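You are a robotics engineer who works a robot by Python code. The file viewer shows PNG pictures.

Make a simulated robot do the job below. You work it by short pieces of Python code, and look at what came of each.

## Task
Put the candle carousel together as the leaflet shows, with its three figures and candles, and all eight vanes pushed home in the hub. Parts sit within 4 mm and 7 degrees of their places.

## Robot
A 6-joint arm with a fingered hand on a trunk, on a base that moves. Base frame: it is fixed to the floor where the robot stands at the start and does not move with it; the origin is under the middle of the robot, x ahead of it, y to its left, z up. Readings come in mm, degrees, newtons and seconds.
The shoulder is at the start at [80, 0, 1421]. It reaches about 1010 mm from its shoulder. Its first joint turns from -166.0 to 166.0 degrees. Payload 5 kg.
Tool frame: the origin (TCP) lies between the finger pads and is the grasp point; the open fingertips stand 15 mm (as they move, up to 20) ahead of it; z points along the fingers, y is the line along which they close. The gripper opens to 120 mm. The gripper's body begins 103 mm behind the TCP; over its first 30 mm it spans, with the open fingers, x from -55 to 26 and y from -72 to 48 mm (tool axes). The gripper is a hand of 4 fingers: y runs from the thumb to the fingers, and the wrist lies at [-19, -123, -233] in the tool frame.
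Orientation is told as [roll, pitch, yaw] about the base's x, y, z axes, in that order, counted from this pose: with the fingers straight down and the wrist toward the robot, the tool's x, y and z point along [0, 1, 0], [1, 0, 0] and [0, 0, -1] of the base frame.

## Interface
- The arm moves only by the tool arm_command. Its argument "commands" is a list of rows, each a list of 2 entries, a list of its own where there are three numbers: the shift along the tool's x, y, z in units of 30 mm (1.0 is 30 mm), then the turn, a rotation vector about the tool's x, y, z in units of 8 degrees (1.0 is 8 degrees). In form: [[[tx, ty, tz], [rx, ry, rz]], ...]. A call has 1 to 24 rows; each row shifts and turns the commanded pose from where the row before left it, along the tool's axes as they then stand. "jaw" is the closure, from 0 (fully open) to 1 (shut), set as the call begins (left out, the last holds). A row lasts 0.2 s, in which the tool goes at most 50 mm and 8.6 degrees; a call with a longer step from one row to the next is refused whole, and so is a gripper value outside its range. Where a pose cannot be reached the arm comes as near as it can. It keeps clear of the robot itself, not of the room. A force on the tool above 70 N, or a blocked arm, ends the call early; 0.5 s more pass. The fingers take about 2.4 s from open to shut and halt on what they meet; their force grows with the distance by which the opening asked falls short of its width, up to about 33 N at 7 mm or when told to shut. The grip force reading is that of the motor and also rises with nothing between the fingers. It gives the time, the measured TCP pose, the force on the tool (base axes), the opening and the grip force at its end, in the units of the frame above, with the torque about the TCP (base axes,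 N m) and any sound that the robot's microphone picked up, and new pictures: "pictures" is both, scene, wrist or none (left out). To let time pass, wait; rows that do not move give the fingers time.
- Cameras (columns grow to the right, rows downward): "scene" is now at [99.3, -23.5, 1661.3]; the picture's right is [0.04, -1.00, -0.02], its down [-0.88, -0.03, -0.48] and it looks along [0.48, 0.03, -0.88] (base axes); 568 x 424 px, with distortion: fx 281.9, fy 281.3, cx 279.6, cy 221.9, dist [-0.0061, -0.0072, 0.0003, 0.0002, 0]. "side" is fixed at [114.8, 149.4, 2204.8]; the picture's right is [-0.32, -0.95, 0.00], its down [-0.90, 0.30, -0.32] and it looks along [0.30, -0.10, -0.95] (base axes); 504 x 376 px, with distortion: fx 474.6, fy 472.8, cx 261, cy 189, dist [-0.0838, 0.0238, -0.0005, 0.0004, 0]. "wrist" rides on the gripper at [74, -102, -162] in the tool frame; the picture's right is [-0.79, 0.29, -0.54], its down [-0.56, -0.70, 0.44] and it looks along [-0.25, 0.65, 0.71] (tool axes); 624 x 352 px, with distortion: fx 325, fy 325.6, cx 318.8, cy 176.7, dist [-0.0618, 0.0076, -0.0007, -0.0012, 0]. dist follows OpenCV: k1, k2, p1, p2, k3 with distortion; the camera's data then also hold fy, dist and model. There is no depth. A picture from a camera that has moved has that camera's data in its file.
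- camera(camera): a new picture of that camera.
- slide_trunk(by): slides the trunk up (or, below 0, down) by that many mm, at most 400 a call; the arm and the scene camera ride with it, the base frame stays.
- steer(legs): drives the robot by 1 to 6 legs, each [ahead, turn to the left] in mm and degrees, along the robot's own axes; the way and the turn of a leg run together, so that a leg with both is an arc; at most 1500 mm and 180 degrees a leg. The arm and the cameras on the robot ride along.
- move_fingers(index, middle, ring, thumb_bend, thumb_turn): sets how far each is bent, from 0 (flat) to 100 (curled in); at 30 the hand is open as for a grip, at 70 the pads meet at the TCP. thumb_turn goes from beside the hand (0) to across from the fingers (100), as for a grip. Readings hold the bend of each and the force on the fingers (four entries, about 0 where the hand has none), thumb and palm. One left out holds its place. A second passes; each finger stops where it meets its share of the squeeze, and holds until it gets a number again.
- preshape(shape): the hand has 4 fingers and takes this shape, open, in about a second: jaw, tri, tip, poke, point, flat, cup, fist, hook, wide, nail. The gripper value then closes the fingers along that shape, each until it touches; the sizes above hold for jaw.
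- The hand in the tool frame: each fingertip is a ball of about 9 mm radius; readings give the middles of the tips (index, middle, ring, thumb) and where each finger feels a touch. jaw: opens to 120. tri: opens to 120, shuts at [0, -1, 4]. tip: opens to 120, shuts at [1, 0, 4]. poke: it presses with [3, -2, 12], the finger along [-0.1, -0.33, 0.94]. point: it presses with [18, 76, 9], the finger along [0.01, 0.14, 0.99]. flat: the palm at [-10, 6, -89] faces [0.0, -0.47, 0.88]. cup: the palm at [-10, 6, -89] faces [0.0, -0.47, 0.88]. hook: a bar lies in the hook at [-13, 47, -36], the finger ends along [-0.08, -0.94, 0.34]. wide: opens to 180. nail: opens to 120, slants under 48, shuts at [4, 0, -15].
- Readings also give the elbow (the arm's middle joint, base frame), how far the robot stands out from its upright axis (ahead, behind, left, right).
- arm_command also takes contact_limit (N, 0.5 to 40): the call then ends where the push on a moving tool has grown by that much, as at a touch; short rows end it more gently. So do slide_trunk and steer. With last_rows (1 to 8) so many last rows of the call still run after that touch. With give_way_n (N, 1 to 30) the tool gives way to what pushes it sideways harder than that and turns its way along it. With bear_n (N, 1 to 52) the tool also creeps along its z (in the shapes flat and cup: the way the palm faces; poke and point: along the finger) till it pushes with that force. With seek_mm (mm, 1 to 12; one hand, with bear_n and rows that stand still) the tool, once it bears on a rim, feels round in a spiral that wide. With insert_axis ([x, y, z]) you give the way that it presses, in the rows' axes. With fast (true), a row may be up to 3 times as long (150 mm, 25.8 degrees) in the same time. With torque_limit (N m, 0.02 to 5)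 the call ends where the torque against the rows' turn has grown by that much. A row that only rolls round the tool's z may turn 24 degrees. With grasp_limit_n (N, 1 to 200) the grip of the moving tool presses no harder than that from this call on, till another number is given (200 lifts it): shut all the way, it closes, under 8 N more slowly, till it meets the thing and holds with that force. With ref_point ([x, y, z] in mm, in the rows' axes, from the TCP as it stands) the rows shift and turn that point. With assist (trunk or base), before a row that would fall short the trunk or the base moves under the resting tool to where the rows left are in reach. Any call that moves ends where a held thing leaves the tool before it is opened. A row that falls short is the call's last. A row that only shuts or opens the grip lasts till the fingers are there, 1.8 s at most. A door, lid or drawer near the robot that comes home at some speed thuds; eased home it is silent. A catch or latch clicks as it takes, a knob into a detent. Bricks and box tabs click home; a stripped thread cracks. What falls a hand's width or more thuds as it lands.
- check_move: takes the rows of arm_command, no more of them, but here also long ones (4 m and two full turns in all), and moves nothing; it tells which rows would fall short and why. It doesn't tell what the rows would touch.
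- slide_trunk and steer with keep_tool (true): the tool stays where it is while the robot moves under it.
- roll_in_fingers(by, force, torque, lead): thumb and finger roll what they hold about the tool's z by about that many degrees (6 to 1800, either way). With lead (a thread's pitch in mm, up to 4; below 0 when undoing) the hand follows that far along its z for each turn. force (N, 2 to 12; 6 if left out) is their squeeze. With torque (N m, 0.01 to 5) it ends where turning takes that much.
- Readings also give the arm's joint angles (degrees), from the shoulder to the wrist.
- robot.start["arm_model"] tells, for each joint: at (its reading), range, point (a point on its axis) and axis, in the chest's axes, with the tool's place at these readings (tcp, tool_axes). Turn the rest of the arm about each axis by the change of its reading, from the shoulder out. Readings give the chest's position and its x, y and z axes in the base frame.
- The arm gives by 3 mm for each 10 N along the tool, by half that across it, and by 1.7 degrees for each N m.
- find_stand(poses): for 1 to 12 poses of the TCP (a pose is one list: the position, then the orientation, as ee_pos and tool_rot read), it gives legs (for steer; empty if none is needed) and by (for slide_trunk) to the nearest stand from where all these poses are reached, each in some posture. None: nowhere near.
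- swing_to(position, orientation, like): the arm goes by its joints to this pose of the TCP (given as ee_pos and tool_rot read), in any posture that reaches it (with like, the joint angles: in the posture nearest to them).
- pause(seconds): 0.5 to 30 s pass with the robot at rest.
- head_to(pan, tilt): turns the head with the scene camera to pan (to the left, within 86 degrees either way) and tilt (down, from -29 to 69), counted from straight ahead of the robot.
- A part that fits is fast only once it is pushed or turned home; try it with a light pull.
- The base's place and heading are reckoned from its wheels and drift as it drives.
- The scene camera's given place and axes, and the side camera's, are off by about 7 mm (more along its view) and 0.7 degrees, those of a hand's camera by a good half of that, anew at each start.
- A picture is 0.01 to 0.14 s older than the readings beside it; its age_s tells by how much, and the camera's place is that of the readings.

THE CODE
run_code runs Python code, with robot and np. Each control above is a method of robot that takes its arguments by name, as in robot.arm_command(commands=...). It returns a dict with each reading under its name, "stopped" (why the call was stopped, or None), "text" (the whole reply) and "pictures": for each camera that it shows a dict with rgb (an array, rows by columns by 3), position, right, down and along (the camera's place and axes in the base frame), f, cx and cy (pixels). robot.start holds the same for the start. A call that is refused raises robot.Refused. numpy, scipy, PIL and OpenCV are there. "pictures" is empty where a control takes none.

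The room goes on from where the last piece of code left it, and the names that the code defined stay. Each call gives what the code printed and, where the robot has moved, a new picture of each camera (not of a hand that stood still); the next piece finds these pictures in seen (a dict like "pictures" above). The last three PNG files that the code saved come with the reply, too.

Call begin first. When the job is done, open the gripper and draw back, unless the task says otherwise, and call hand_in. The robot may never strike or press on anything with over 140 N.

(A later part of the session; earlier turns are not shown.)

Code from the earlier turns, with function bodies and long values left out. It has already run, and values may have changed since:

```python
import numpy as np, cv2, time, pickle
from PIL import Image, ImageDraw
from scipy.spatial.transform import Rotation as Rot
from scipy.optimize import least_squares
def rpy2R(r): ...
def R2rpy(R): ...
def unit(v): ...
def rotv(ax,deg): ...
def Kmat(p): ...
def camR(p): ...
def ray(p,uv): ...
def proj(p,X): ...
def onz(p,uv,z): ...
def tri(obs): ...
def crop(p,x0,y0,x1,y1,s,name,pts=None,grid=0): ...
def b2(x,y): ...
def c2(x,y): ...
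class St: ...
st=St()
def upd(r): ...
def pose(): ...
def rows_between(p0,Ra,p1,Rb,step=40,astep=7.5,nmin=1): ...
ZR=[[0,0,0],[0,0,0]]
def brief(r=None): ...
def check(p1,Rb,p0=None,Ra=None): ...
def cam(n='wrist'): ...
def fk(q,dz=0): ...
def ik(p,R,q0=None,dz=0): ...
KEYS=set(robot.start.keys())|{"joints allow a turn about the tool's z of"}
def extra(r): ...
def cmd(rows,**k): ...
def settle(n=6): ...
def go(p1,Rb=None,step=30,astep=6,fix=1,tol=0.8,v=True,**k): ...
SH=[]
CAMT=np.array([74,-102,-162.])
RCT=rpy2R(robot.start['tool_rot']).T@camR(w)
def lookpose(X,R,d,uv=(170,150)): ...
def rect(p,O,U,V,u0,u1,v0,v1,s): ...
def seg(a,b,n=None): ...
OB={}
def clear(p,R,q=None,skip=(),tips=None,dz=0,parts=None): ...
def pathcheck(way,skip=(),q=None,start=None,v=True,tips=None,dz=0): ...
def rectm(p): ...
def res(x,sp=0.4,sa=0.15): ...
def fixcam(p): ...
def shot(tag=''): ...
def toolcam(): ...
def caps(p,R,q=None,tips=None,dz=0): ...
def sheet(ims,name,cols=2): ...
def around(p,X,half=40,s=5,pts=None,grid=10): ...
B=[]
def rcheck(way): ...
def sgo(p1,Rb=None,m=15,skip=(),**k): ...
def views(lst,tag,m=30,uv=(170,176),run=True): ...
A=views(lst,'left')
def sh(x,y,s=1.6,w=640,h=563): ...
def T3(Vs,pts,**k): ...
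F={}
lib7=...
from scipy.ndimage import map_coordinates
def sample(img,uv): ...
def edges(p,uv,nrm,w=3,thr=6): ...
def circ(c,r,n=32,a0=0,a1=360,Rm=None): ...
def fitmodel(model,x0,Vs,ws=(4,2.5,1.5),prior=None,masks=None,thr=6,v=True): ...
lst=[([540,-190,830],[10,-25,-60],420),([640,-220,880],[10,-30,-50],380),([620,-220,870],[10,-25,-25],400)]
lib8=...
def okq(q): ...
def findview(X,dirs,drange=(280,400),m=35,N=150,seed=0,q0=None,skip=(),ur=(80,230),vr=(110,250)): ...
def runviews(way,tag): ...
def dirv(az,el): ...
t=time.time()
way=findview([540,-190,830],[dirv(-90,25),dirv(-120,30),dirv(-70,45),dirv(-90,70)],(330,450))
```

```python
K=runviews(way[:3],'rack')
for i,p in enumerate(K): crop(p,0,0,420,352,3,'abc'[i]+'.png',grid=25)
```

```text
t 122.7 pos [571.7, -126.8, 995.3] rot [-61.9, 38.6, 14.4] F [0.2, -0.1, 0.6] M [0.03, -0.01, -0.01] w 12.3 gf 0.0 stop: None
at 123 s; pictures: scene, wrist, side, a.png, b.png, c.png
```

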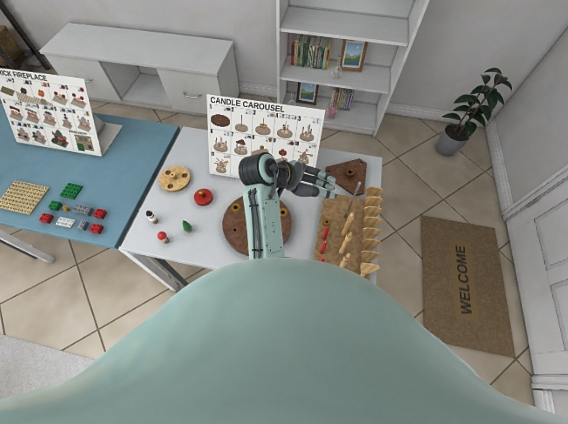

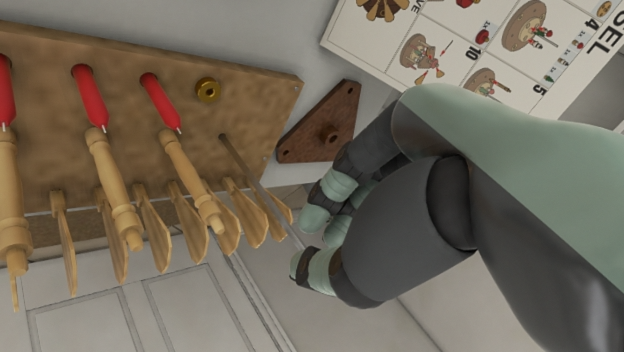

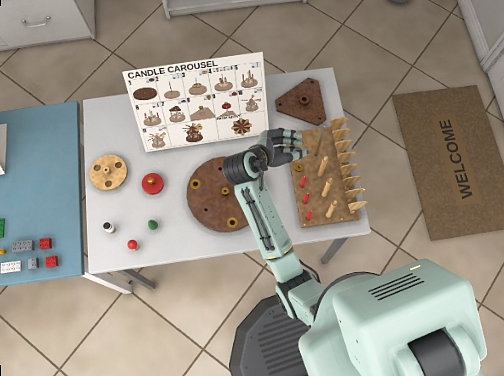

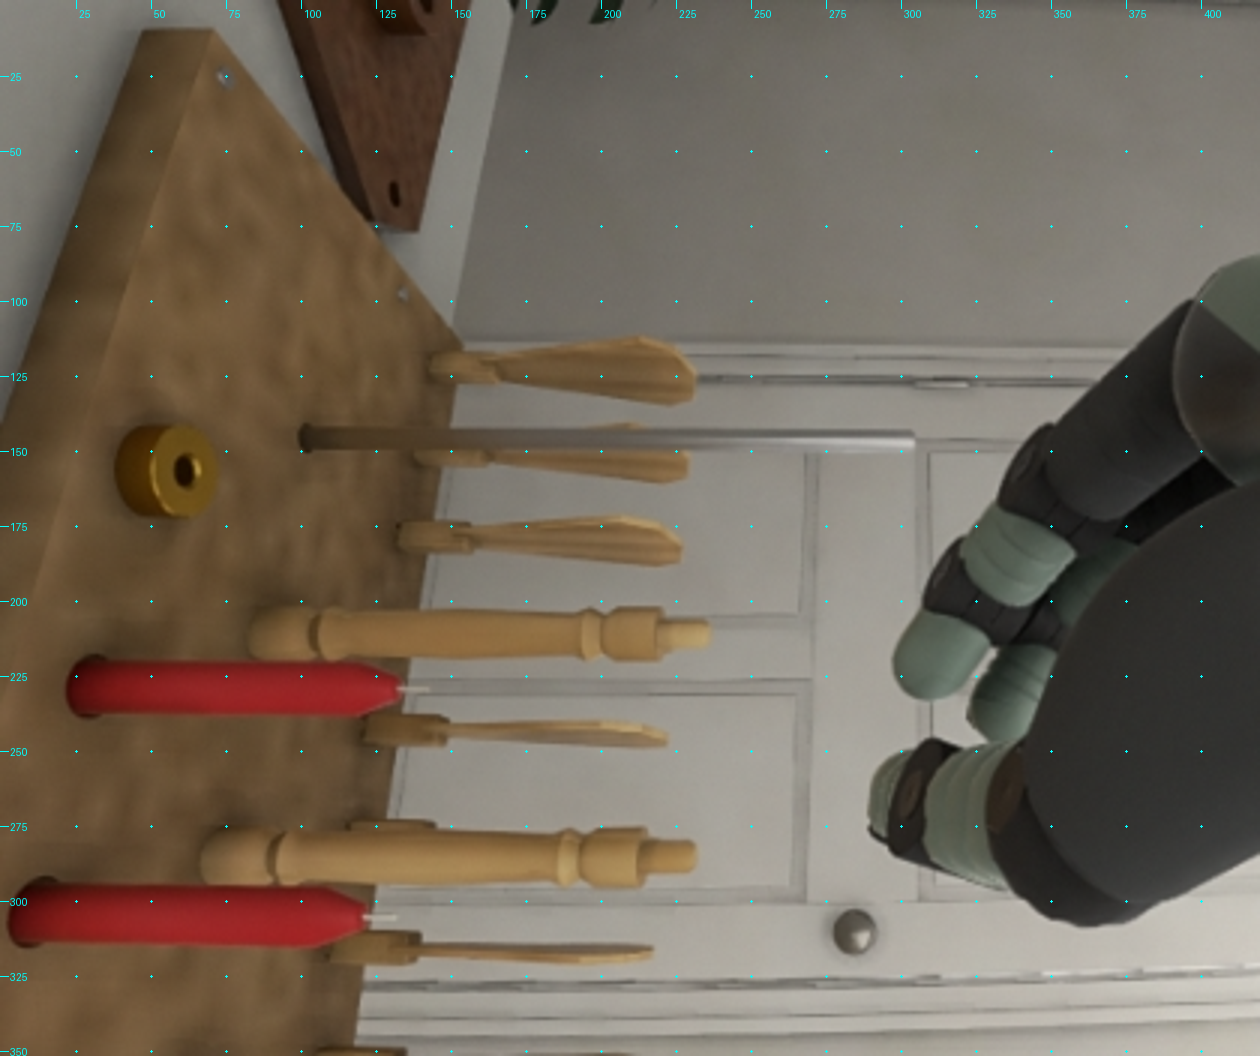

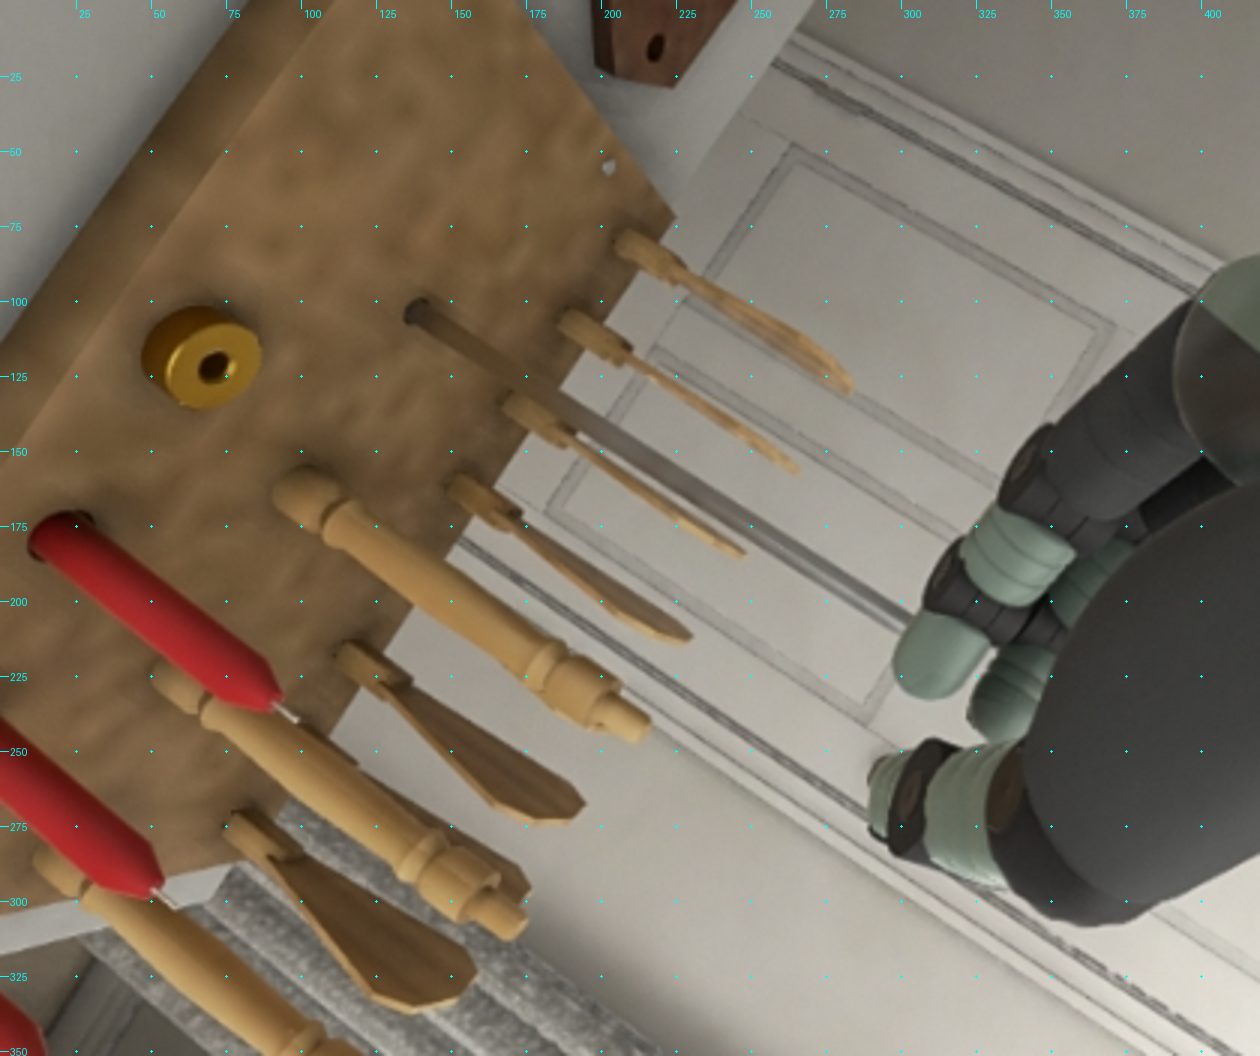

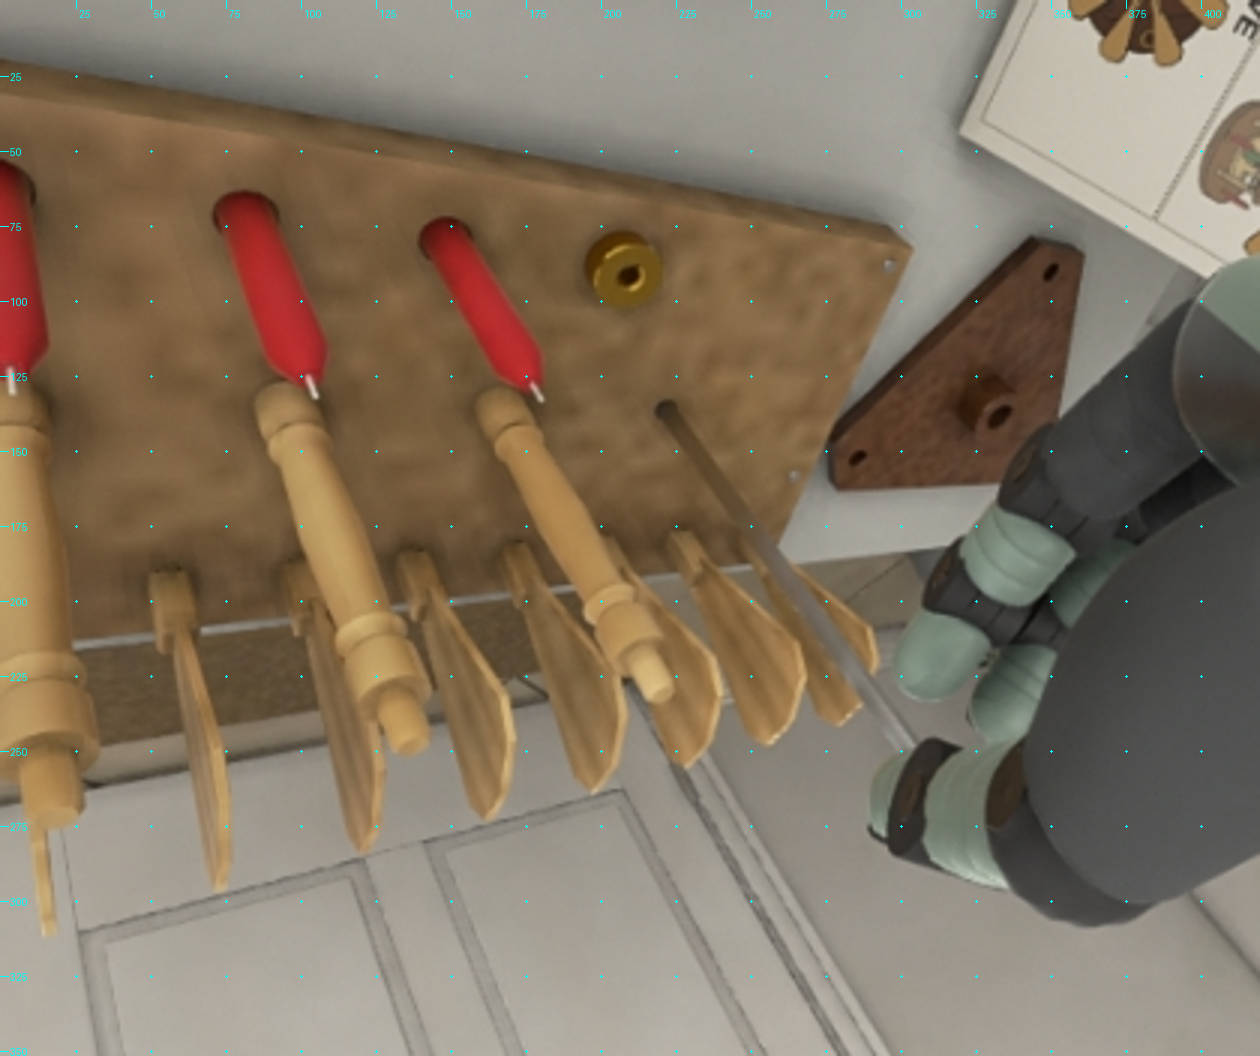

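```python
def T3k(Vs,pts,s=3): return tri([(Vs[i],(a[0]/s-.5,a[1]/s-.5)) for i,a in enumerate(pts) if a is not None])
for k,pts in {'bush':[(184,471),(213,367),(628,274)],'rodbot':[(307,437),(417,311),(666,410)],'post1':[(706,634),(642,728),(657,689)],'post2':[(692,856),(516,924),(411,738)],
 'post1b':[(270,633),(302,492),(502,412)],'post2b':[(224,858),None,(286,410)],'cand1':[(429,689),(298,721),(541,401)],'cand2':[(397,918),(175,908),(315,398)],'cand1b':[(90,686),(62,537),(445,238)],'cand2b':[(38,912),None,(246,213)],
 'screwR':[(403,293),(608,166),(795,476)],'screwL':[(224,76),None,(889,266)],'roofN':[(394,194),(655,47),(857,458)],
 'v8':[(697,380),(854,388),None],'v7':[(690,464),(799,470),(838,723)],'v6':[(683,548),(745,553),(767,743)],'v5':[None,(692,636),(685,766)],'v4':[(668,741),(584,803),(594,791)],'v3':[None,(531,886),(486,819)],'v2':[(653,951),(476,970),(364,852)]}.items():
    X,e=T3k(K,pts);F[k]=X;print(k,X,e)
def cylmodel(c0,c1,r,p,n=12):
    c0=np.array(c0,float);c1=np.array(c1,float);a=unit(c1-c0);X=seg(c0,c1,n);v=X-p['position'];v-=np.outer(v@a,a);dist=np.linalg.norm(v,axis=1)[:,None];v/=dist;s=np.cross(a,v)
    k=r/dist;o=r*np.sqrt(1-k**2)*s;b=-r*k*v
    return np.vstack([X+b+o,X+b-o]),np.tile(a,(2*n,1))
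x=fitmodel(lambda x,p:cylmodel([x[0],x[1],790],[x[2],x[3],950],x[4],p,30),[*F['rodbot'][:2],*F['rodbot'][:2],3.5],K,ws=(3,2,1.5))
o,d=ray(K[0],(914/3-.5,441/3-.5));t=(np.array([x[2],x[3]])-o[:2])@d[:2]/(d[:2]@d[:2]);print('rod top',o+t*d)
for k in('post1','post2'):
    print(k);fitmodel(lambda x,p:cylmodel([x[0],x[1],805],[x[0],x[1],860],x[2],p),[*F[k][:2],8],K,ws=(3,2,1.5))
for k in('cand1','cand2'):
    print(k);fitmodel(lambda x,p:cylmodel([x[0],x[1],775],[x[0],x[1],820],x[2],p),[*F[k][:2],7],K,ws=(3,2,1.5))
```

```text
bush [ 599.5  -152.47  771.6 ] [0.89 0.61 1.1 ]
rodbot [ 628.18 -224.75  760.96] [0.97 0.55 0.73]
post1 [ 558.61 -212.52  905.84] [1.14 0.39 1.5 ]
post2 [ 489.91 -199.5   906.08] [0.79 0.29 0.94]
post1b [ 558.69 -212.18  763.55] [0.92 0.66 0.29]
post2b [ 489.01 -201.91  760.97] [0.14 0.14]
cand1 [ 540.41 -142.94  849.64] [0.63 0.44 0.53]
cand2 [ 485.9  -133.26  849.53] [0.34 0.28 0.23]
cand1b [ 540.47 -142.1   761.34] [0.71 0.94 0.94]
cand2b [ 486.25 -131.3   762.29] [0.68 0.68]
screwR [ 704.73 -278.15  761.49] [0.91 0.58 0.9 ]
screwL [ 727.53 -161.38  759.26] [0.89 0.89]
roofN [ 754.5  -287.21  747.96] [1.12 0.69 1.08]
v8 [ 679.47 -313.1   879.44] [0.5 0.5]
v7 [ 642.35 -287.87  888.07] [ 9.16  2.88 10.58]
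v6 [ 606.35 -280.13  888.59] [ 9.89  3.09 11.4 ]
v5 [ 575.58 -268.83  893.69] [6.5 6.5]
v4 [ 526.88 -226.16  903.28] [11.11  7.68 18.08]
v3 [ 499.26 -215.49  911.41] [12.38 12.38]
v2 [ 464.56 -214.62  903.12] [12.03  7.6  19.3 ]
fit [ 627.83 -224.51  627.48 -223.94    3.92] med [0.78, 0.16, 0.34]
rod top [ 628.51 -223.67  975.65]
post1
fit [ 558.73 -212.31    7.94] med [0.69, 0.24, 0.37]
post2
fit [ 489.43 -200.37    7.95] med [0.45, 0.5, 0.46]
cand1
fit [ 540.57 -142.77    6.76] med [0.59, 0.17, 0.32]
cand2
fit [ 486.07 -133.4     6.75] med [0.54, 0.22, 0.3]
at 123 s; pictures: none, as the robot has not moved
```

```python
OB['rod']=seg([627.7,-224.2,745],[627.7,-224.2,976])
sgo([580,50,1080],rpy2R([-62,10,0]),fix=0)
cs=np.array(seen['scene']['position']);best=[]
rng=np.random.default_rng(1)
for i in range(400):
    p=np.array([rng.uniform(350,600),rng.uniform(-250,250),rng.uniform(1200,1500)])
    x=unit(cs-p);z=unit(np.cross(x,rng.normal(size=3)));R=np.c_[x,np.cross(z,x),z]
    if np.degrees(Rot.from_matrix(pose()[1].T@R).magnitude())>120: continue
    q,e=ik(p,R)
    if e<.5 and okq(q): best.append((np.linalg.norm(cs-p),p,R,q))
best.sort(key=lambda a:a[0])
for d,p,R,q in best[:6]: print(round(d),p,R2rpy(R),q,rcheck([(p,R)])[1][:100])
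```

```text
t 125.2 pos [579.9, 48.5, 1083.8] rot [-62.0, 10.0, -0.3] F [-0.8, 0.1, 1.0] M [0.0, -0.01, -0.02] w 12.3 gf 0.0 stop: None
421 [ 444.74 -182.07 1474.39] [ 35.81 -40.92  35.56] [  57.86   55.71    0.    105.44  118.46 -104.7     9.29] would fall short: row 1 (row 1: joint 5 at its end (1 is at the shoulder); short by 379.0 mm and 96.
at 125 s; pictures: scene, wrist, side
```

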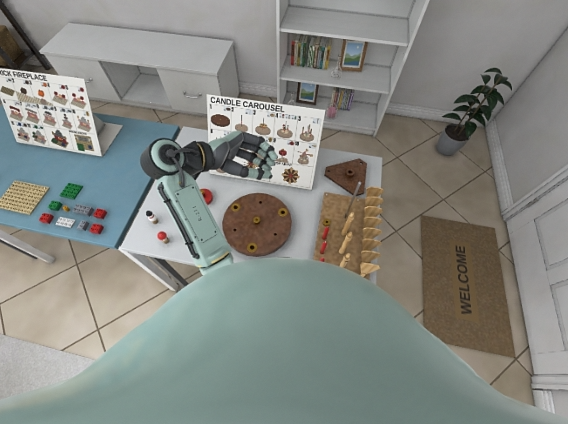

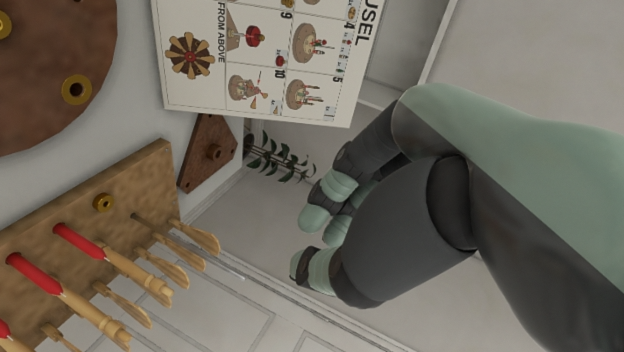

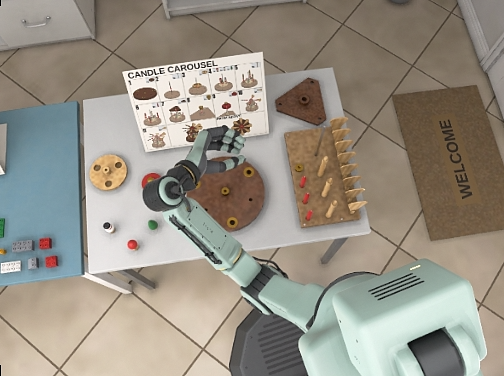

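```python
best=[]
for px in (440,480,520):
  for py in (-200,-120,-50):
    for pz in (1250,1330,1400):
      for a in (0,30,50):
        p=np.array([px,py,pz],float);x=unit(p-cs);z=unit(np.array([0,-1,0.])-x*(-x[1]));z=rotv(x,-a)@z;R=np.c_[x,np.cross(z,x),z]
        q,e=ik(p,R)
        if e<.5 and okq(q): best.append((np.linalg.norm(cs-p),p,R,q))
best.sort(key=lambda a:a[0])
for d,p,R,q in best[:10]:
    ok,t=rcheck([(p,R)]);print(round(d),p,R2rpy(R),q,t[:100])
    if ok: break
sgo(p,R,fix=0)
r=upd(robot.head_to(pan=float(np.degrees(np.arctan2(p[1]-cs[1],p[0]-cs[0]))),tilt=42))
def handview(nm):
    s=cam('scene');p,R=pose();
    im=rect(s,p,R[:,1],-R[:,2],-110,110,-40,150,3)
    im=Image.fromarray(im);d=ImageDraw.Draw(im)
    for y in range(-100,101,20):
        for z in range(-140,41,20):
            X=(y+110)*3;Y=(150+z)*3;d.ellipse([X-1,Y-1,X+1,Y+1],fill=(255,255,0) if y and z else (255,0,0))
    for t in st.r['fingertips']:
        X=(t[1]+110)*3;Y=(150+t[2])*3;d.ellipse([X-27,Y-27,X+27,Y+27],outline=(255,0,255))
    d.text((5,5),nm,fill=(255,255,0));return im
ims=[];wi=[]
for shp,j in (('jaw',.8),('tri',.8),('tip',.8),('nail',.8),('tip',.95),('nail',.95)):
    upd(robot.preshape(shape=shp));r=cmd([ZR]*2,jaw=j);settle();print(shp,j,st.r['gripper_width'],st.r['fingertips'],st.r['bend'])
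    ims.append(handview(shp+str(j)));wi.append(crop(shot('hand'),220,80,500,352,2.2,None))
sheet(ims,'a.png',3);sheet(wi,'b.png',3)
```

```text
420 [ 440.  -50. 1400.] [-97.09 -51.29   0.  ] [ -33.41   12.31    0.    136.61 -118.07  -68.93  -13.89] every row is in reach
t 129.3 pos [440.4, -48.7, 1394.4] rot [-97.1, -51.2, 0.0] F [0.4, -0.2, -0.3] M [-0.03, -0.01, -0.01] w 12.3 gf 0.1 stop: None
   >> mean force: [0.13, 0.08, -0.12]
jaw 0.8 24.0 [[8.2, 20.9, 5.3], [-14.3, 21.1, 4.2], [-36.3, 22.7, 0.6], [-0.3, -21.3, 3.7]] [62.0, 62.0, 62.0, 62.0, 100.0]
   >> mean force: [-0.09, -0.01, 0.13]
tri 0.8 24.1 [[10.4, 20.9, 5.0], [-9.9, 21.3, 5.0], [-32.8, -8.7, -65.6], [0.4, -22.9, 2.2]] [62.0, 62.0, 95.0, 61.0, 100.0]
   >> mean force: [-0.13, 0.1, 0.29]
tip 0.8 23.4 [[1.5, 21.0, 5.2], [-12.4, -4.5, -55.8], [-32.5, -8.1, -65.4], [0.1, -22.6, 2.8]] [61.0, 93.0, 95.0, 62.0, 100.0]
   >> mean force: [-0.03, 0.08, -0.15]
nail 0.8 23.5 [[3.3, 20.3, -14.7], [-12.7, -4.5, -55.5], [-32.5, -8.1, -65.4], [3.7, -22.2, -15.6]] [72.0, 93.0, 95.0, 48.0, 100.0]
   >> mean force: [0.15, -0.06, 0.08]
tip 0.95 4.2 [[2.1, 11.7, 5.0], [-12.7, -4.5, -55.5], [-33.1, -8.0, -64.5], [0.1, -12.9, 2.7]] [66.0, 93.0, 95.0, 68.0, 100.0]
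   >> mean force: [-0.15, -0.06, 0.12]
nail 0.95 6.6 [[5.2, 12.8, -15.0], [-11.1, -3.3, -54.0], [-33.2, -9.2, -65.2], [3.7, -13.6, -17.0]] [74.0, 93.0, 95.0, 48.0, 100.0]
at 156 s; pictures: scene, wrist, side, a.png, b.png
```

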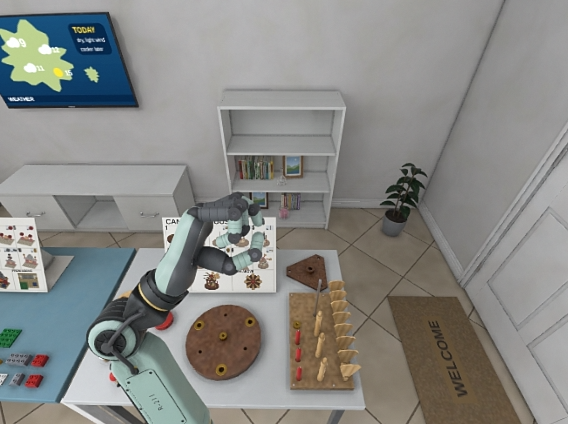

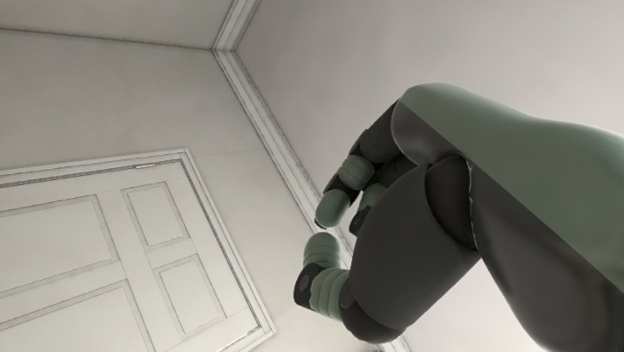

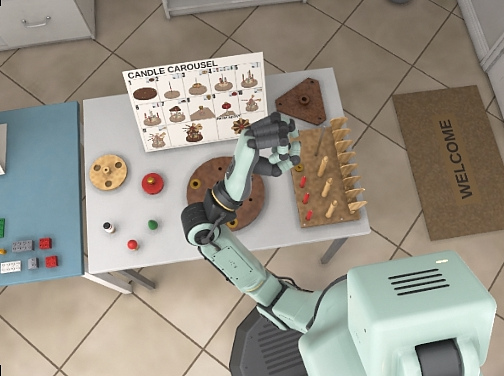

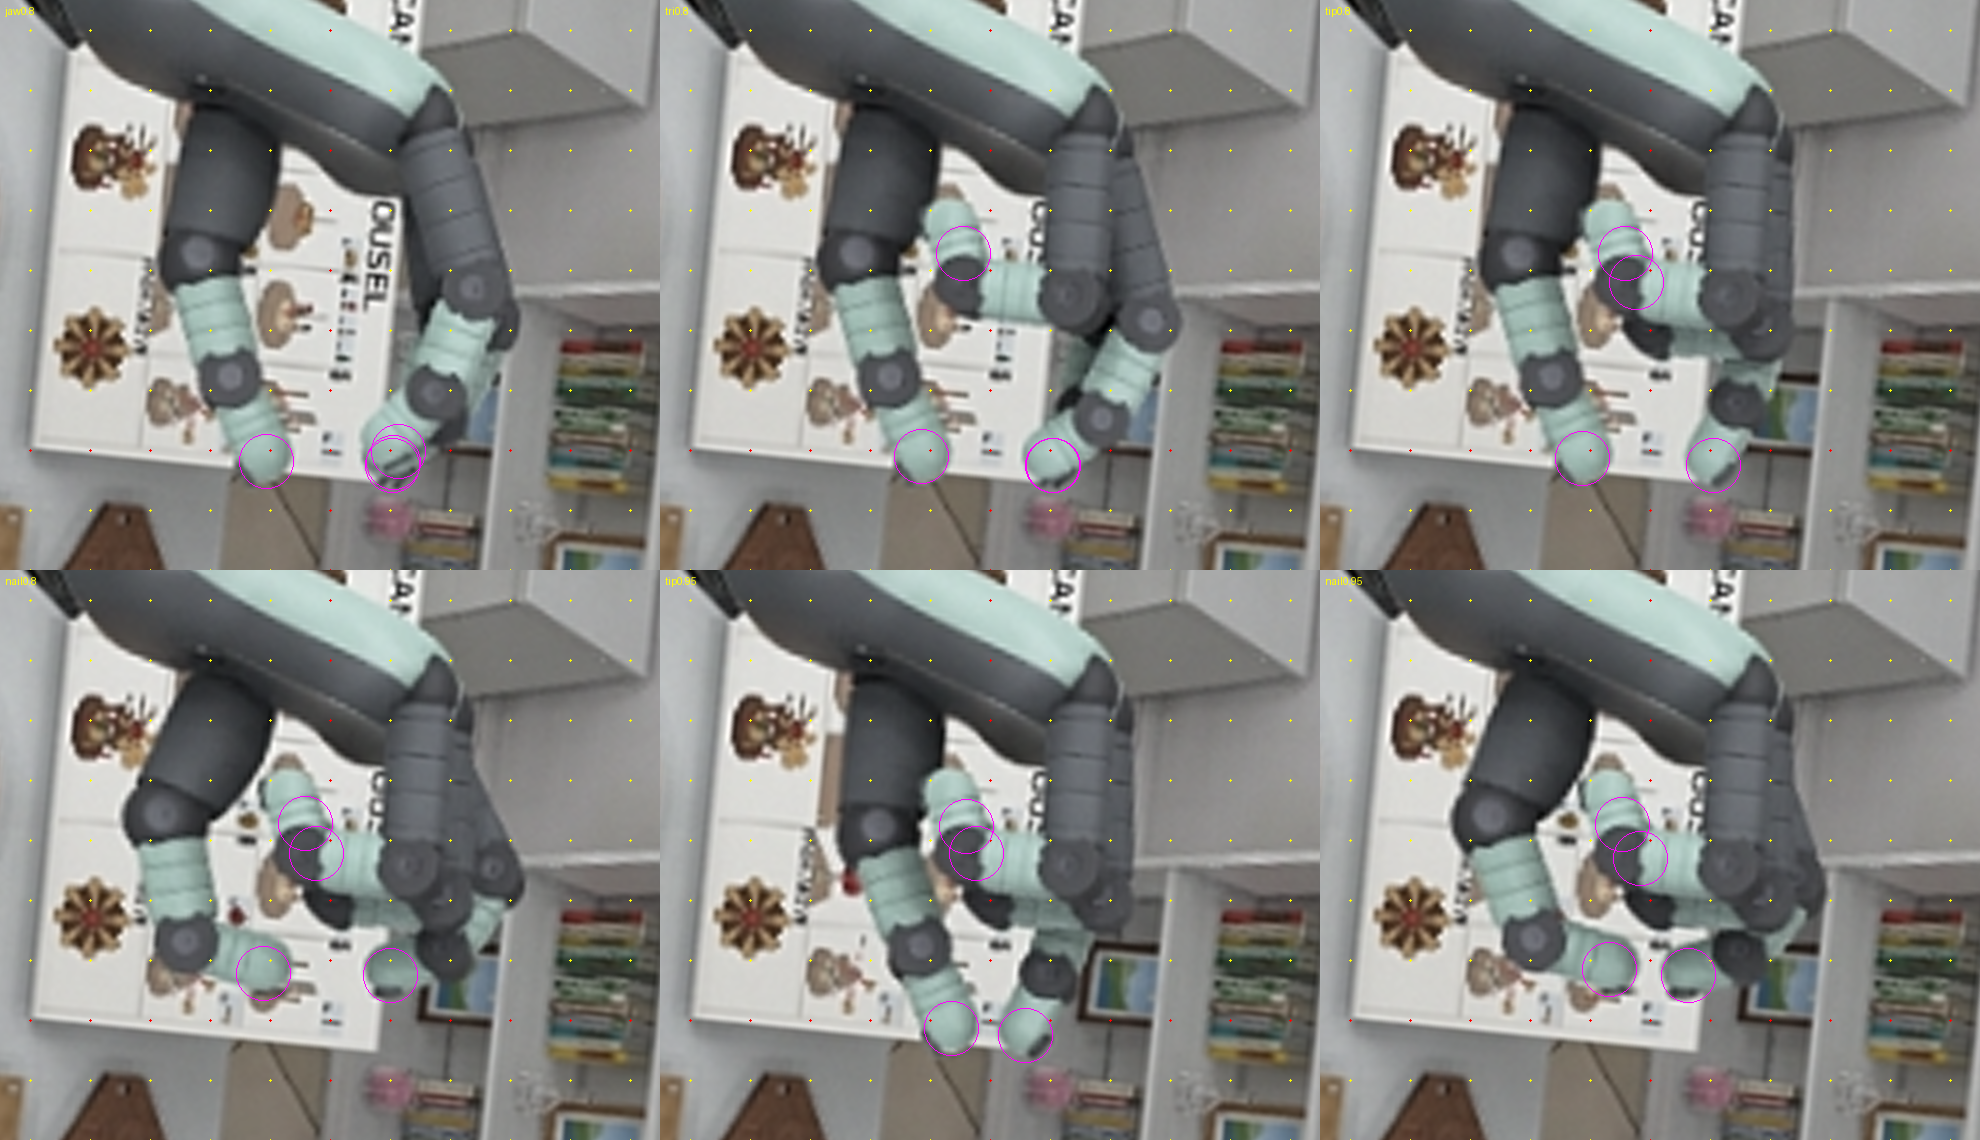

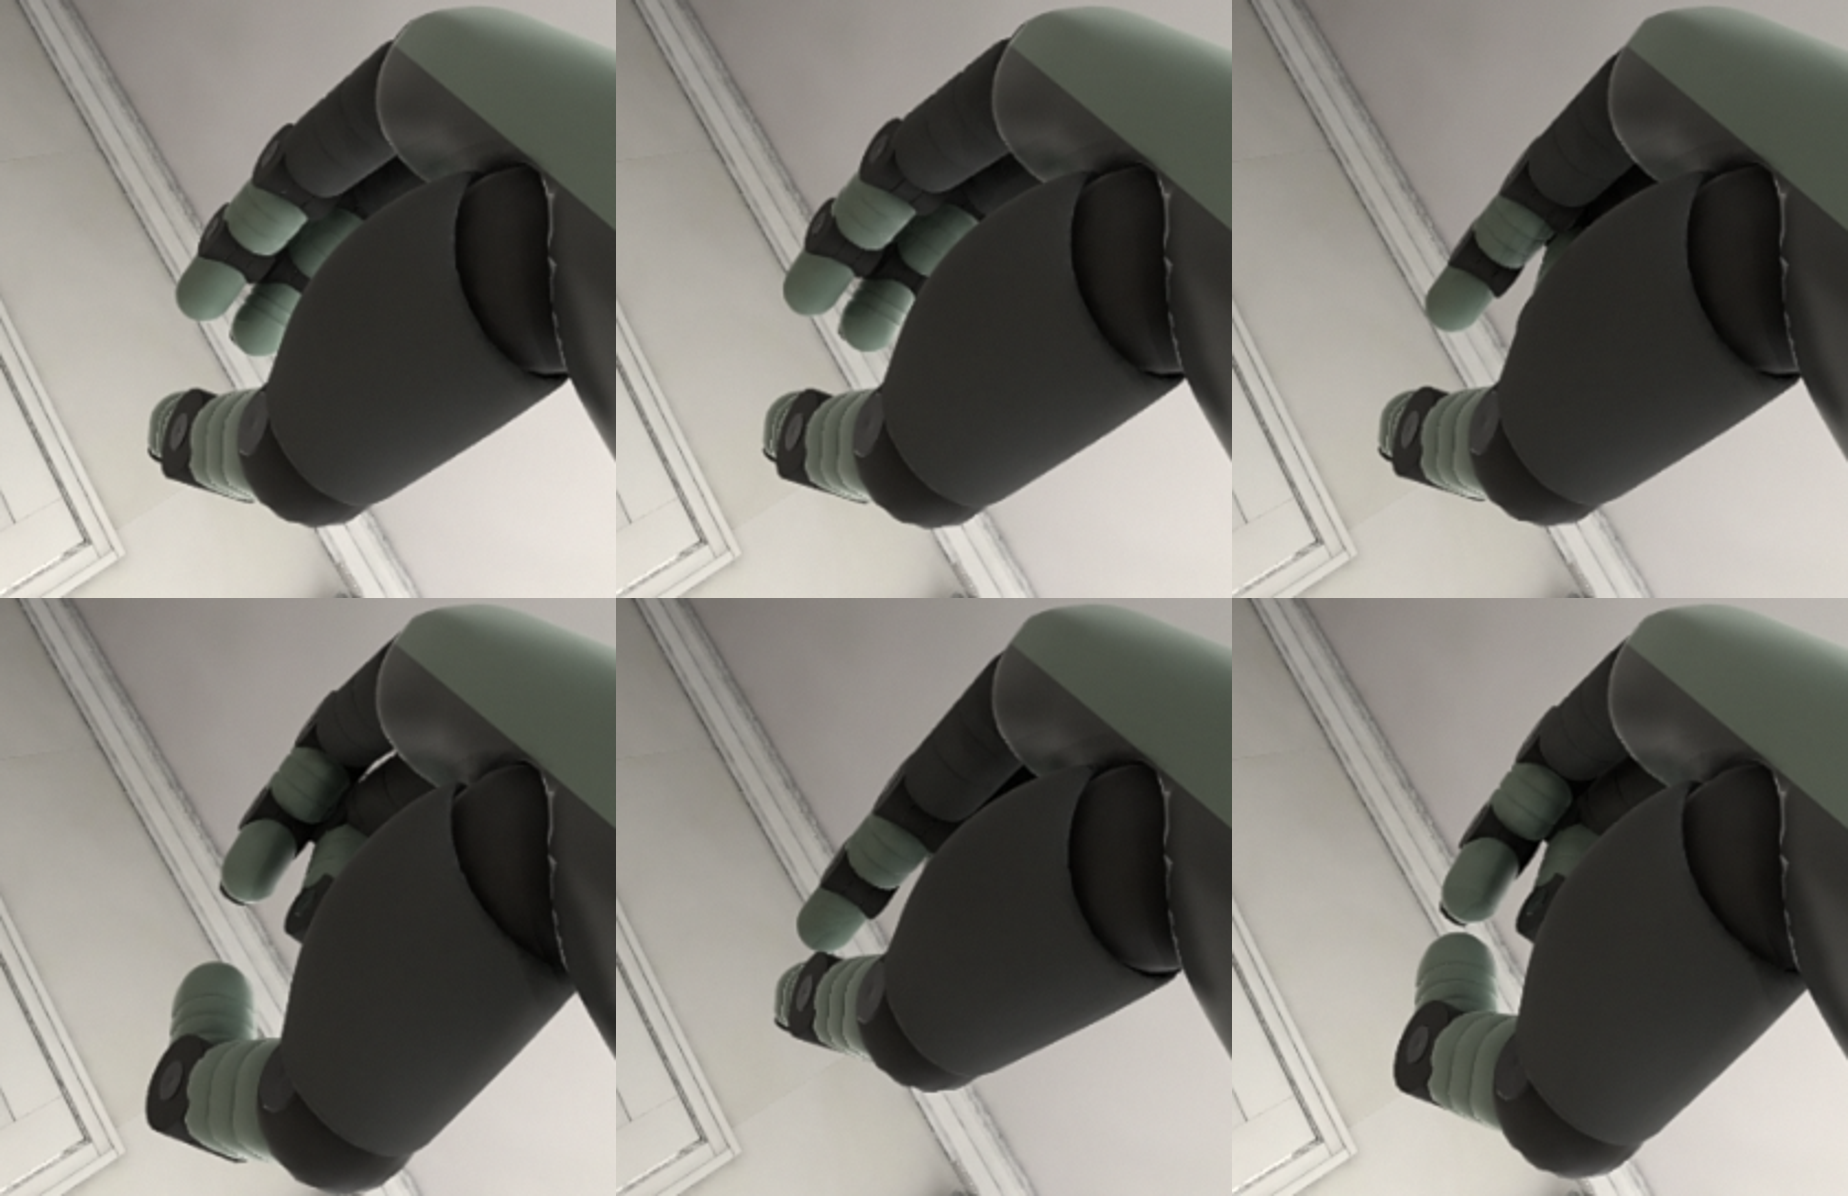

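```python
lib9=r'''
def caps(p,R,q=None,tips=None,dz=0):
    T=lambda v:p+R@np.array(v,float)
    tips=np.array(st.r['fingertips']) if tips is None else np.array(tips)
    C=[('wrist',T([-19,-123,-233]),T([-19,-75,-170]),45),('cam',T([74,-102,-162]),T([-19,-102,-200]),24)]
    for x in (9,-15,-40): C+=[('palm',T([x,-62,-142]),T([x,25,-102]),20)]
    for i in range(3):
        x,ty,tz=tips[i];xm=(12,-12,-36)[i]
        if tz<-40: pip=[xm,33,-44];dip=[x,-3,-42]
        else: dip=[x*.8+xm*.2,ty+16-(ty-21)*.17,tz-17];pip=[(x+xm)/2,54+(ty-21)*.48,-44]
        C+=[('f%d'%i,T([xm,36,-105]),T(pip),12),('f%d'%i,T(pip),T(dip),10),('f%d'%i,T(dip),T(tips[i]),9.5)]
    x,ty,tz=tips[3];ip=[0,ty-11+(-ty-22)*.22,-24];mc=[0,-44-(-ty-22)*.43,-65]
    C+=[('th',T([3,-36,-105]),T(mc),18),('th',T(mc),T(ip),11),('th',T(ip),T(tips[3]),9.5)]
    if q is not None:
        _,_,pts=fk(q,dz);C+=[('fore',pts[3],pts[4],55),('fore',pts[4],pts[5],45),('upper',pts[1],pts[3],65)]
    return C
def grip(j,n=2,**k):
    r=cmd([ZR]*n,jaw=j,**k);r=settle();hand();return r
def hand():
    r=st.r;print('  w',r['gripper_width'],'gf',r['finger_force'],'ff',r['finger forces'],'tips',r['fingertips'],r.get('touch',''))
def jaw_for(w): return float(np.clip(1-w/120.,0,1))
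KEYS|={'mean force'}
def meanF(s=1.0):
    r=upd(robot.pause(seconds=s));return np.array(r.get('mean force',r['force']))
'''
open('lib9.py','w').write(lib9); exec(lib9)
TC=toolcam()
ims=[]
for p in SH[-6:]:
    pts=np.vstack([circ(t,9,24,Rm=Rot.align_vectors([unit(t-TC['position'])],[[0,0,1]])[0].as_matrix())[0] for t in p['tips'][[0,1,3]]])
    ims.append(crop(p,270,170,380,300,5,None,pts=proj(TC,pts)))
sheet(ims,'a.png',3)
upd(robot.head_to(pan=2,tilt=55))
upd(robot.preshape(shape='tri'));grip(jaw_for(40))
sgo([580,50,1090],rpy2R([-55,5,0]),fix=0)
sgo([627,-224,1030],rpy2R([0,0,0]),fix=1)
print(st.r['joint angles'],meanF())
```

```text
w 40.9 gf 0.0 ff [0.0, 0.0, 0.0, 0.0, 0.0, 0.1] tips [[10.9, 29.9, 4.8], [-11.8, 29.0, 4.3], [-31.9, -9.4, -64.4], [-0.5, -30.1, 3.0]] 
t 163.9 pos [579.5, 49.8, 1091.4] rot [-54.9, 4.9, 0.1] F [-0.1, -0.4, 0.7] M [-0.02, 0.0, -0.01] w 40.9 gf 0.0 stop: None
t 175.1 pos [629.7, -225.2, 1031.7] rot [-0.2, -0.1, 0.3] F [-0.7, -0.5, 0.5] M [-0.02, 0.0, 0.01] w 40.9 gf 0.0 stop: None
[28.0, 24.3, 0.0, 108.1, 16.0, -98.0, -21.5] [0.15 0.12 0.26]
at 176 s; pictures: scene, wrist, side, a.png
```

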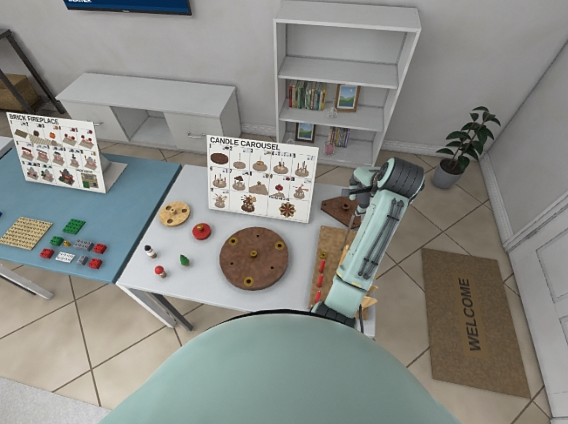

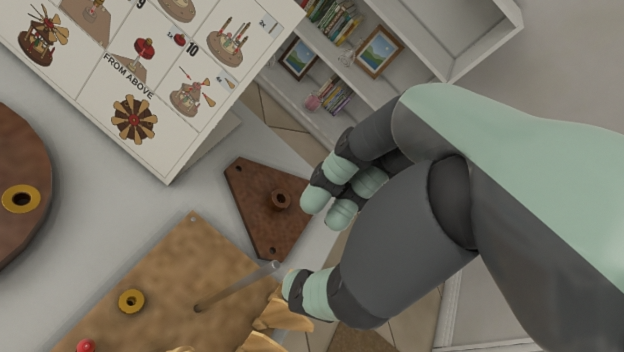

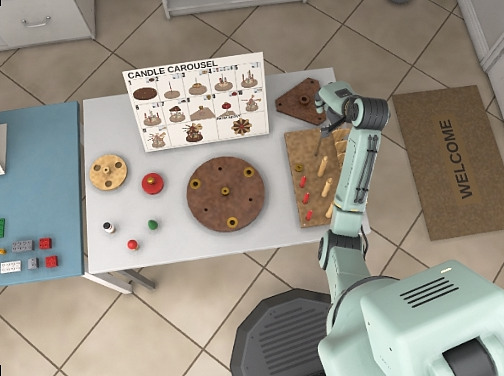

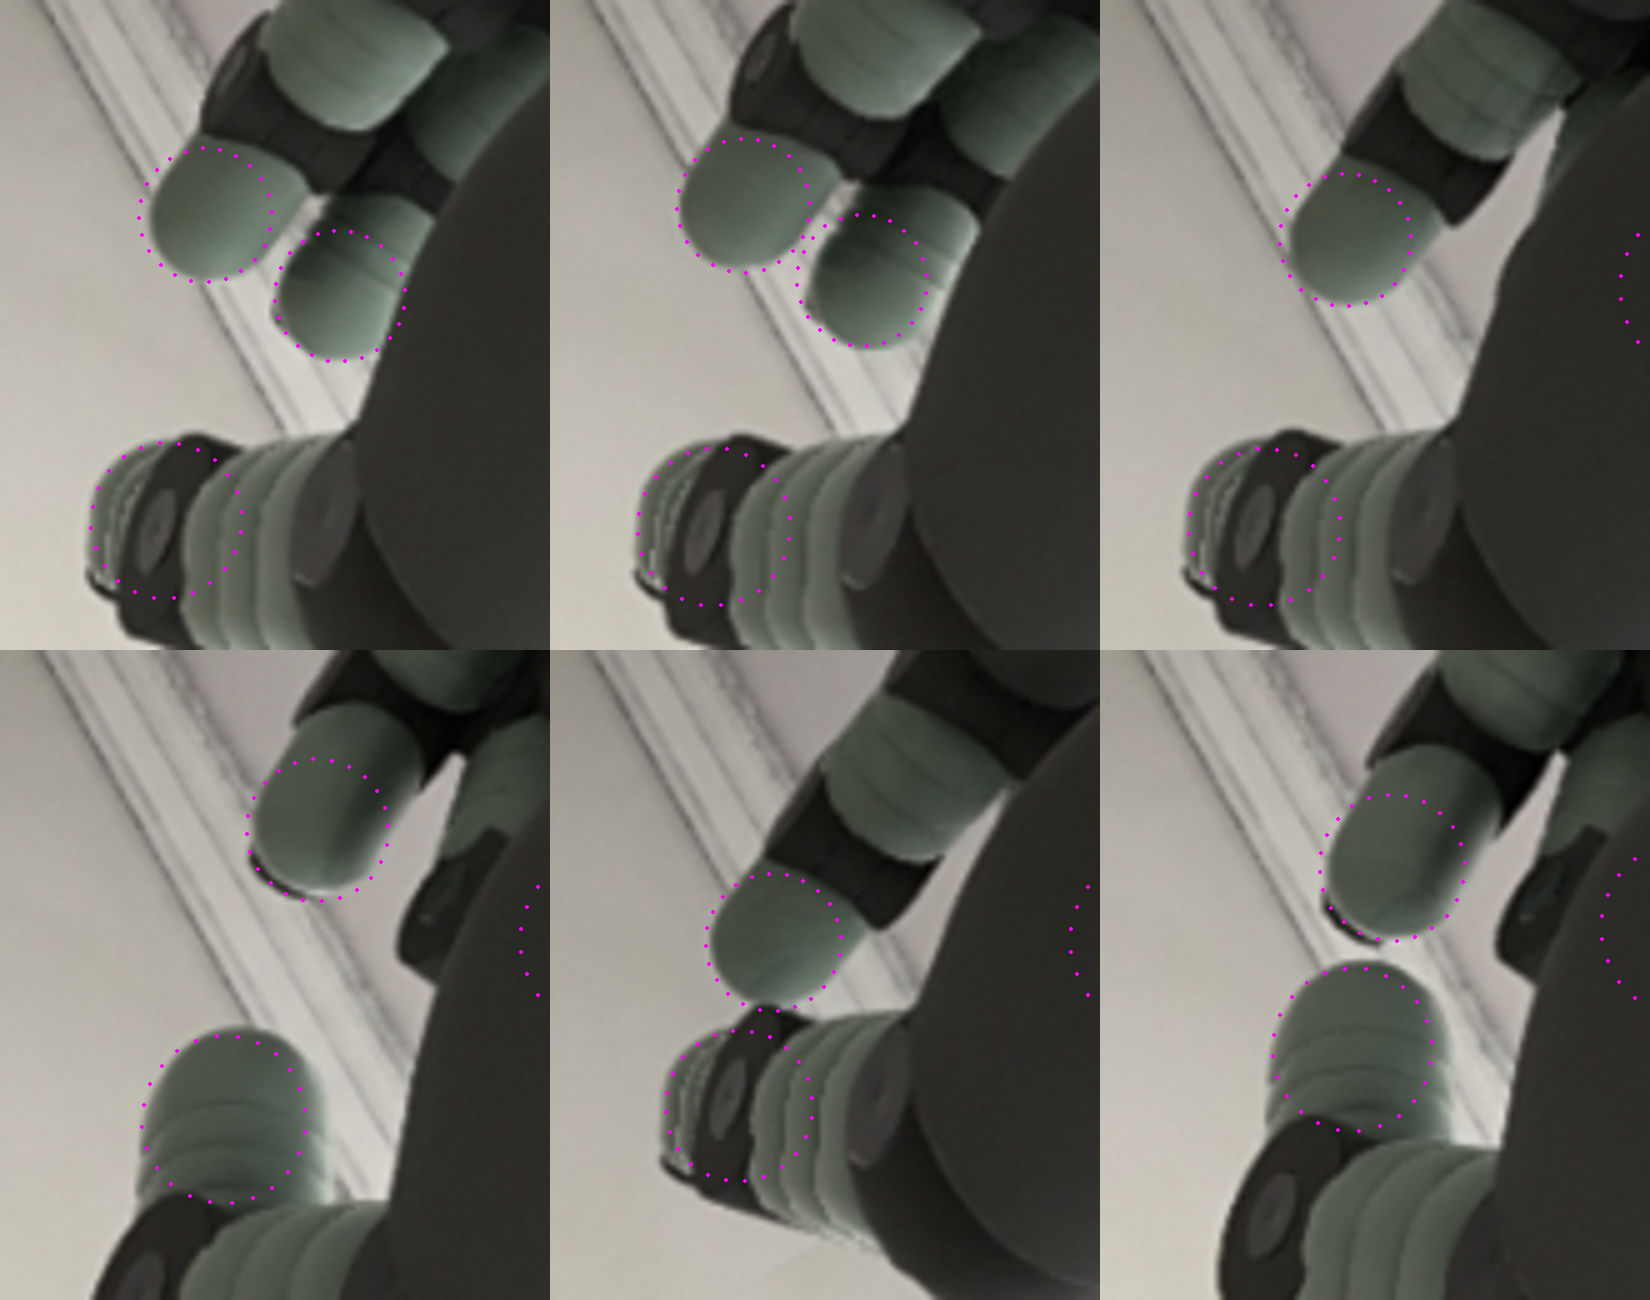

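```python
cp,cR=pose()
def mv(p1,R1=None,step=30):
    global cp,cR
    R1=cR if R1 is None else R1
    r=cmd(rows_between(cp,cR,p1,R1,step,6));cp=np.array(p1,float);cR=R1
    o=[np.array(r['ee_pos'])-cp]
    for i in range(4):
        r=upd(robot.pause(seconds=0.7));o.append(np.array(r['ee_pos'])-cp)
    s=shot('t');a,b,_=fk(r['joint angles'])
    print(cp,'|',*o,'cam',s['raw'][0]-cR@CAMT-cp,'fk',a-cp,'rot',np.degrees(Rot.from_matrix(pose()[1]@cR.T).as_rotvec()))
np.set_printoptions(precision=1,linewidth=250)
p0=cp.copy()
for d in ([0,0,3],[0,0,0],[1,0,0],[2,0,0],[0,0,0],[0,1,0],[0,0,0],[0,100,0],[0,0,0],[-30,300,0],[0,0,0],[0,0,-20],[0,0,0]): mv(p0+d)
```

```text
[ 629.6 -224.9 1034.6] | [-4.4 -4.1  0.5] [-4.3 -3.9  0.5] [-4.4 -3.9  0.5] [-4.4 -3.9  0.5] [-4.4 -3.9  0.5] cam [-2.7 -3.7 -0.1] fk [-4.2 -3.1 -1.7] rot [0. 0. 0.]
[ 629.6 -224.9 1031.6] | [-3.4 -2.7 -0.9] [-3.3 -2.8 -0.8] [-3.3 -2.7 -0.8] [-3.3 -2.7 -0.8] [-3.3 -2.7 -0.8] cam [-3.4 -4.  -1.9] fk [-4.8 -3.8 -2.3] rot [0. 0. 0.]
[ 630.6 -224.9 1031.6] | [-4.6 -4.5 -0.1] [-4.7 -4.6 -0.2] [-4.7 -4.5 -0.2] [-4.7 -4.5 -0.2] [-4.7 -4.6 -0.2] cam [-3.6 -4.6 -0.8] fk [-5.6 -3.9 -2.2] rot [0. 0. 0.]
[ 631.6 -224.9 1031.6] | [-3.9 -4.5  0.6] [-4.1 -4.6  0.5] [-4.1 -4.6  0.5] [-4.1 -4.6  0.5] [-4.1 -4.6  0.5] cam [-2.8 -2.8 -0.2] fk [-3.9 -3.3 -1. ] rot [0. 0. 0.]
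[ 629.6 -224.9 1031.6] | [-4.2 -2.5 -0.8] [-4.  -2.5 -0.8] [-4.  -2.5 -0.8] [-4.  -2.5 -0.8] [-4.  -2.5 -0.8] cam [-2.9 -2.  -0.9] fk [-4.3 -3.3 -1.6] rot [0. 0. 0.]
[ 629.6 -223.9 1031.6] | [-4.8 -3.5  1.1] [-4.9 -3.5  1. ] [-4.8 -3.5  1.1] [-4.8 -3.5  1. ] [-4.8 -3.5  1. ] cam [-3.7 -4.3 -0.3] fk [-5.5 -3.7 -1. ] rot [0. 0. 0.]
[ 629.6 -224.9 1031.6] | [-5.1 -3.   0.4] [-5.2 -3.   0.3] [-5.2 -3.   0.3] [-5.1 -3.   0.3] [-5.1 -3.   0.3] cam [-3.2 -4.3 -0.8] fk [-4.5 -2.8 -1. ] rot [0. 0. 0.]
[ 629.6 -124.9 1031.6] | [ -7.3 -10.5   4.4] [-4.7 -7.4  4.7] [-5.  -7.8  4.6] [-6.7 -7.6  3.5] [-3.7 -7.7  3.3] cam [-4.3 -7.1  3.7] fk [-5.1 -7.5  1. ] rot [-0.2  0.1 -0. ]
[ 629.6 -224.9 1031.6] | [1.4 1.6 0.1] [0.7 0.3 1.3] [0.5 0.4 1.6] [0.2 2.7 0.1] [1.4 1.4 1.9] cam [1.9 0.8 0.4] fk [ 1.   1.6 -1.5] rot [ 0.  -0.1  0.1]
[ 599.6   75.1 1031.6] | [-3.4 -1.3  1.6] [-3.1 -1.   1.7] [-3.1 -1.1  1.8] [-3.1 -1.1  1.8] [-3.1 -1.1  1.8] cam [-3.3 -1.2  2.9] fk [-4.3 -1.8  0.8] rot [-0.   0.1 -0.1]
[ 629.6 -224.9 1031.6] | [0.9 3.9 1.6] [0.  2.  1.5] [-0.6 -0.7  1.9] [-2.   2.3  2.2] [-0.7  2.6  1. ] cam [0.9 2.5 1.4] fk [0.6 3.  0.4] rot [-0.   0.1  0. ]
[ 629.6 -224.9 1011.6] | [-3.9 -3.6  1.3] [-4.2 -2.6  0.9] [-3.2 -3.1  2.1] [-3.  -2.6  1.9] [-3.  -2.6  2.1] cam [-3.5 -2.8 -0.1] fk [-3.8 -2.2 -0.3] rot [0. 0. 0.]
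[ 629.6 -224.9 1031.6] | [-2.2 -3.1  0.8] [-2.2 -3.   0.7] [-2.3 -3.   0.7] [-2.2 -3.   0.8] [-2.2 -3.   0.7] cam [-2.7 -4.6 -0.1] fk [-2.6 -3.1 -1.1] rot [0. 0. 0.]
at 231 s; pictures: scene, wrist, side
```

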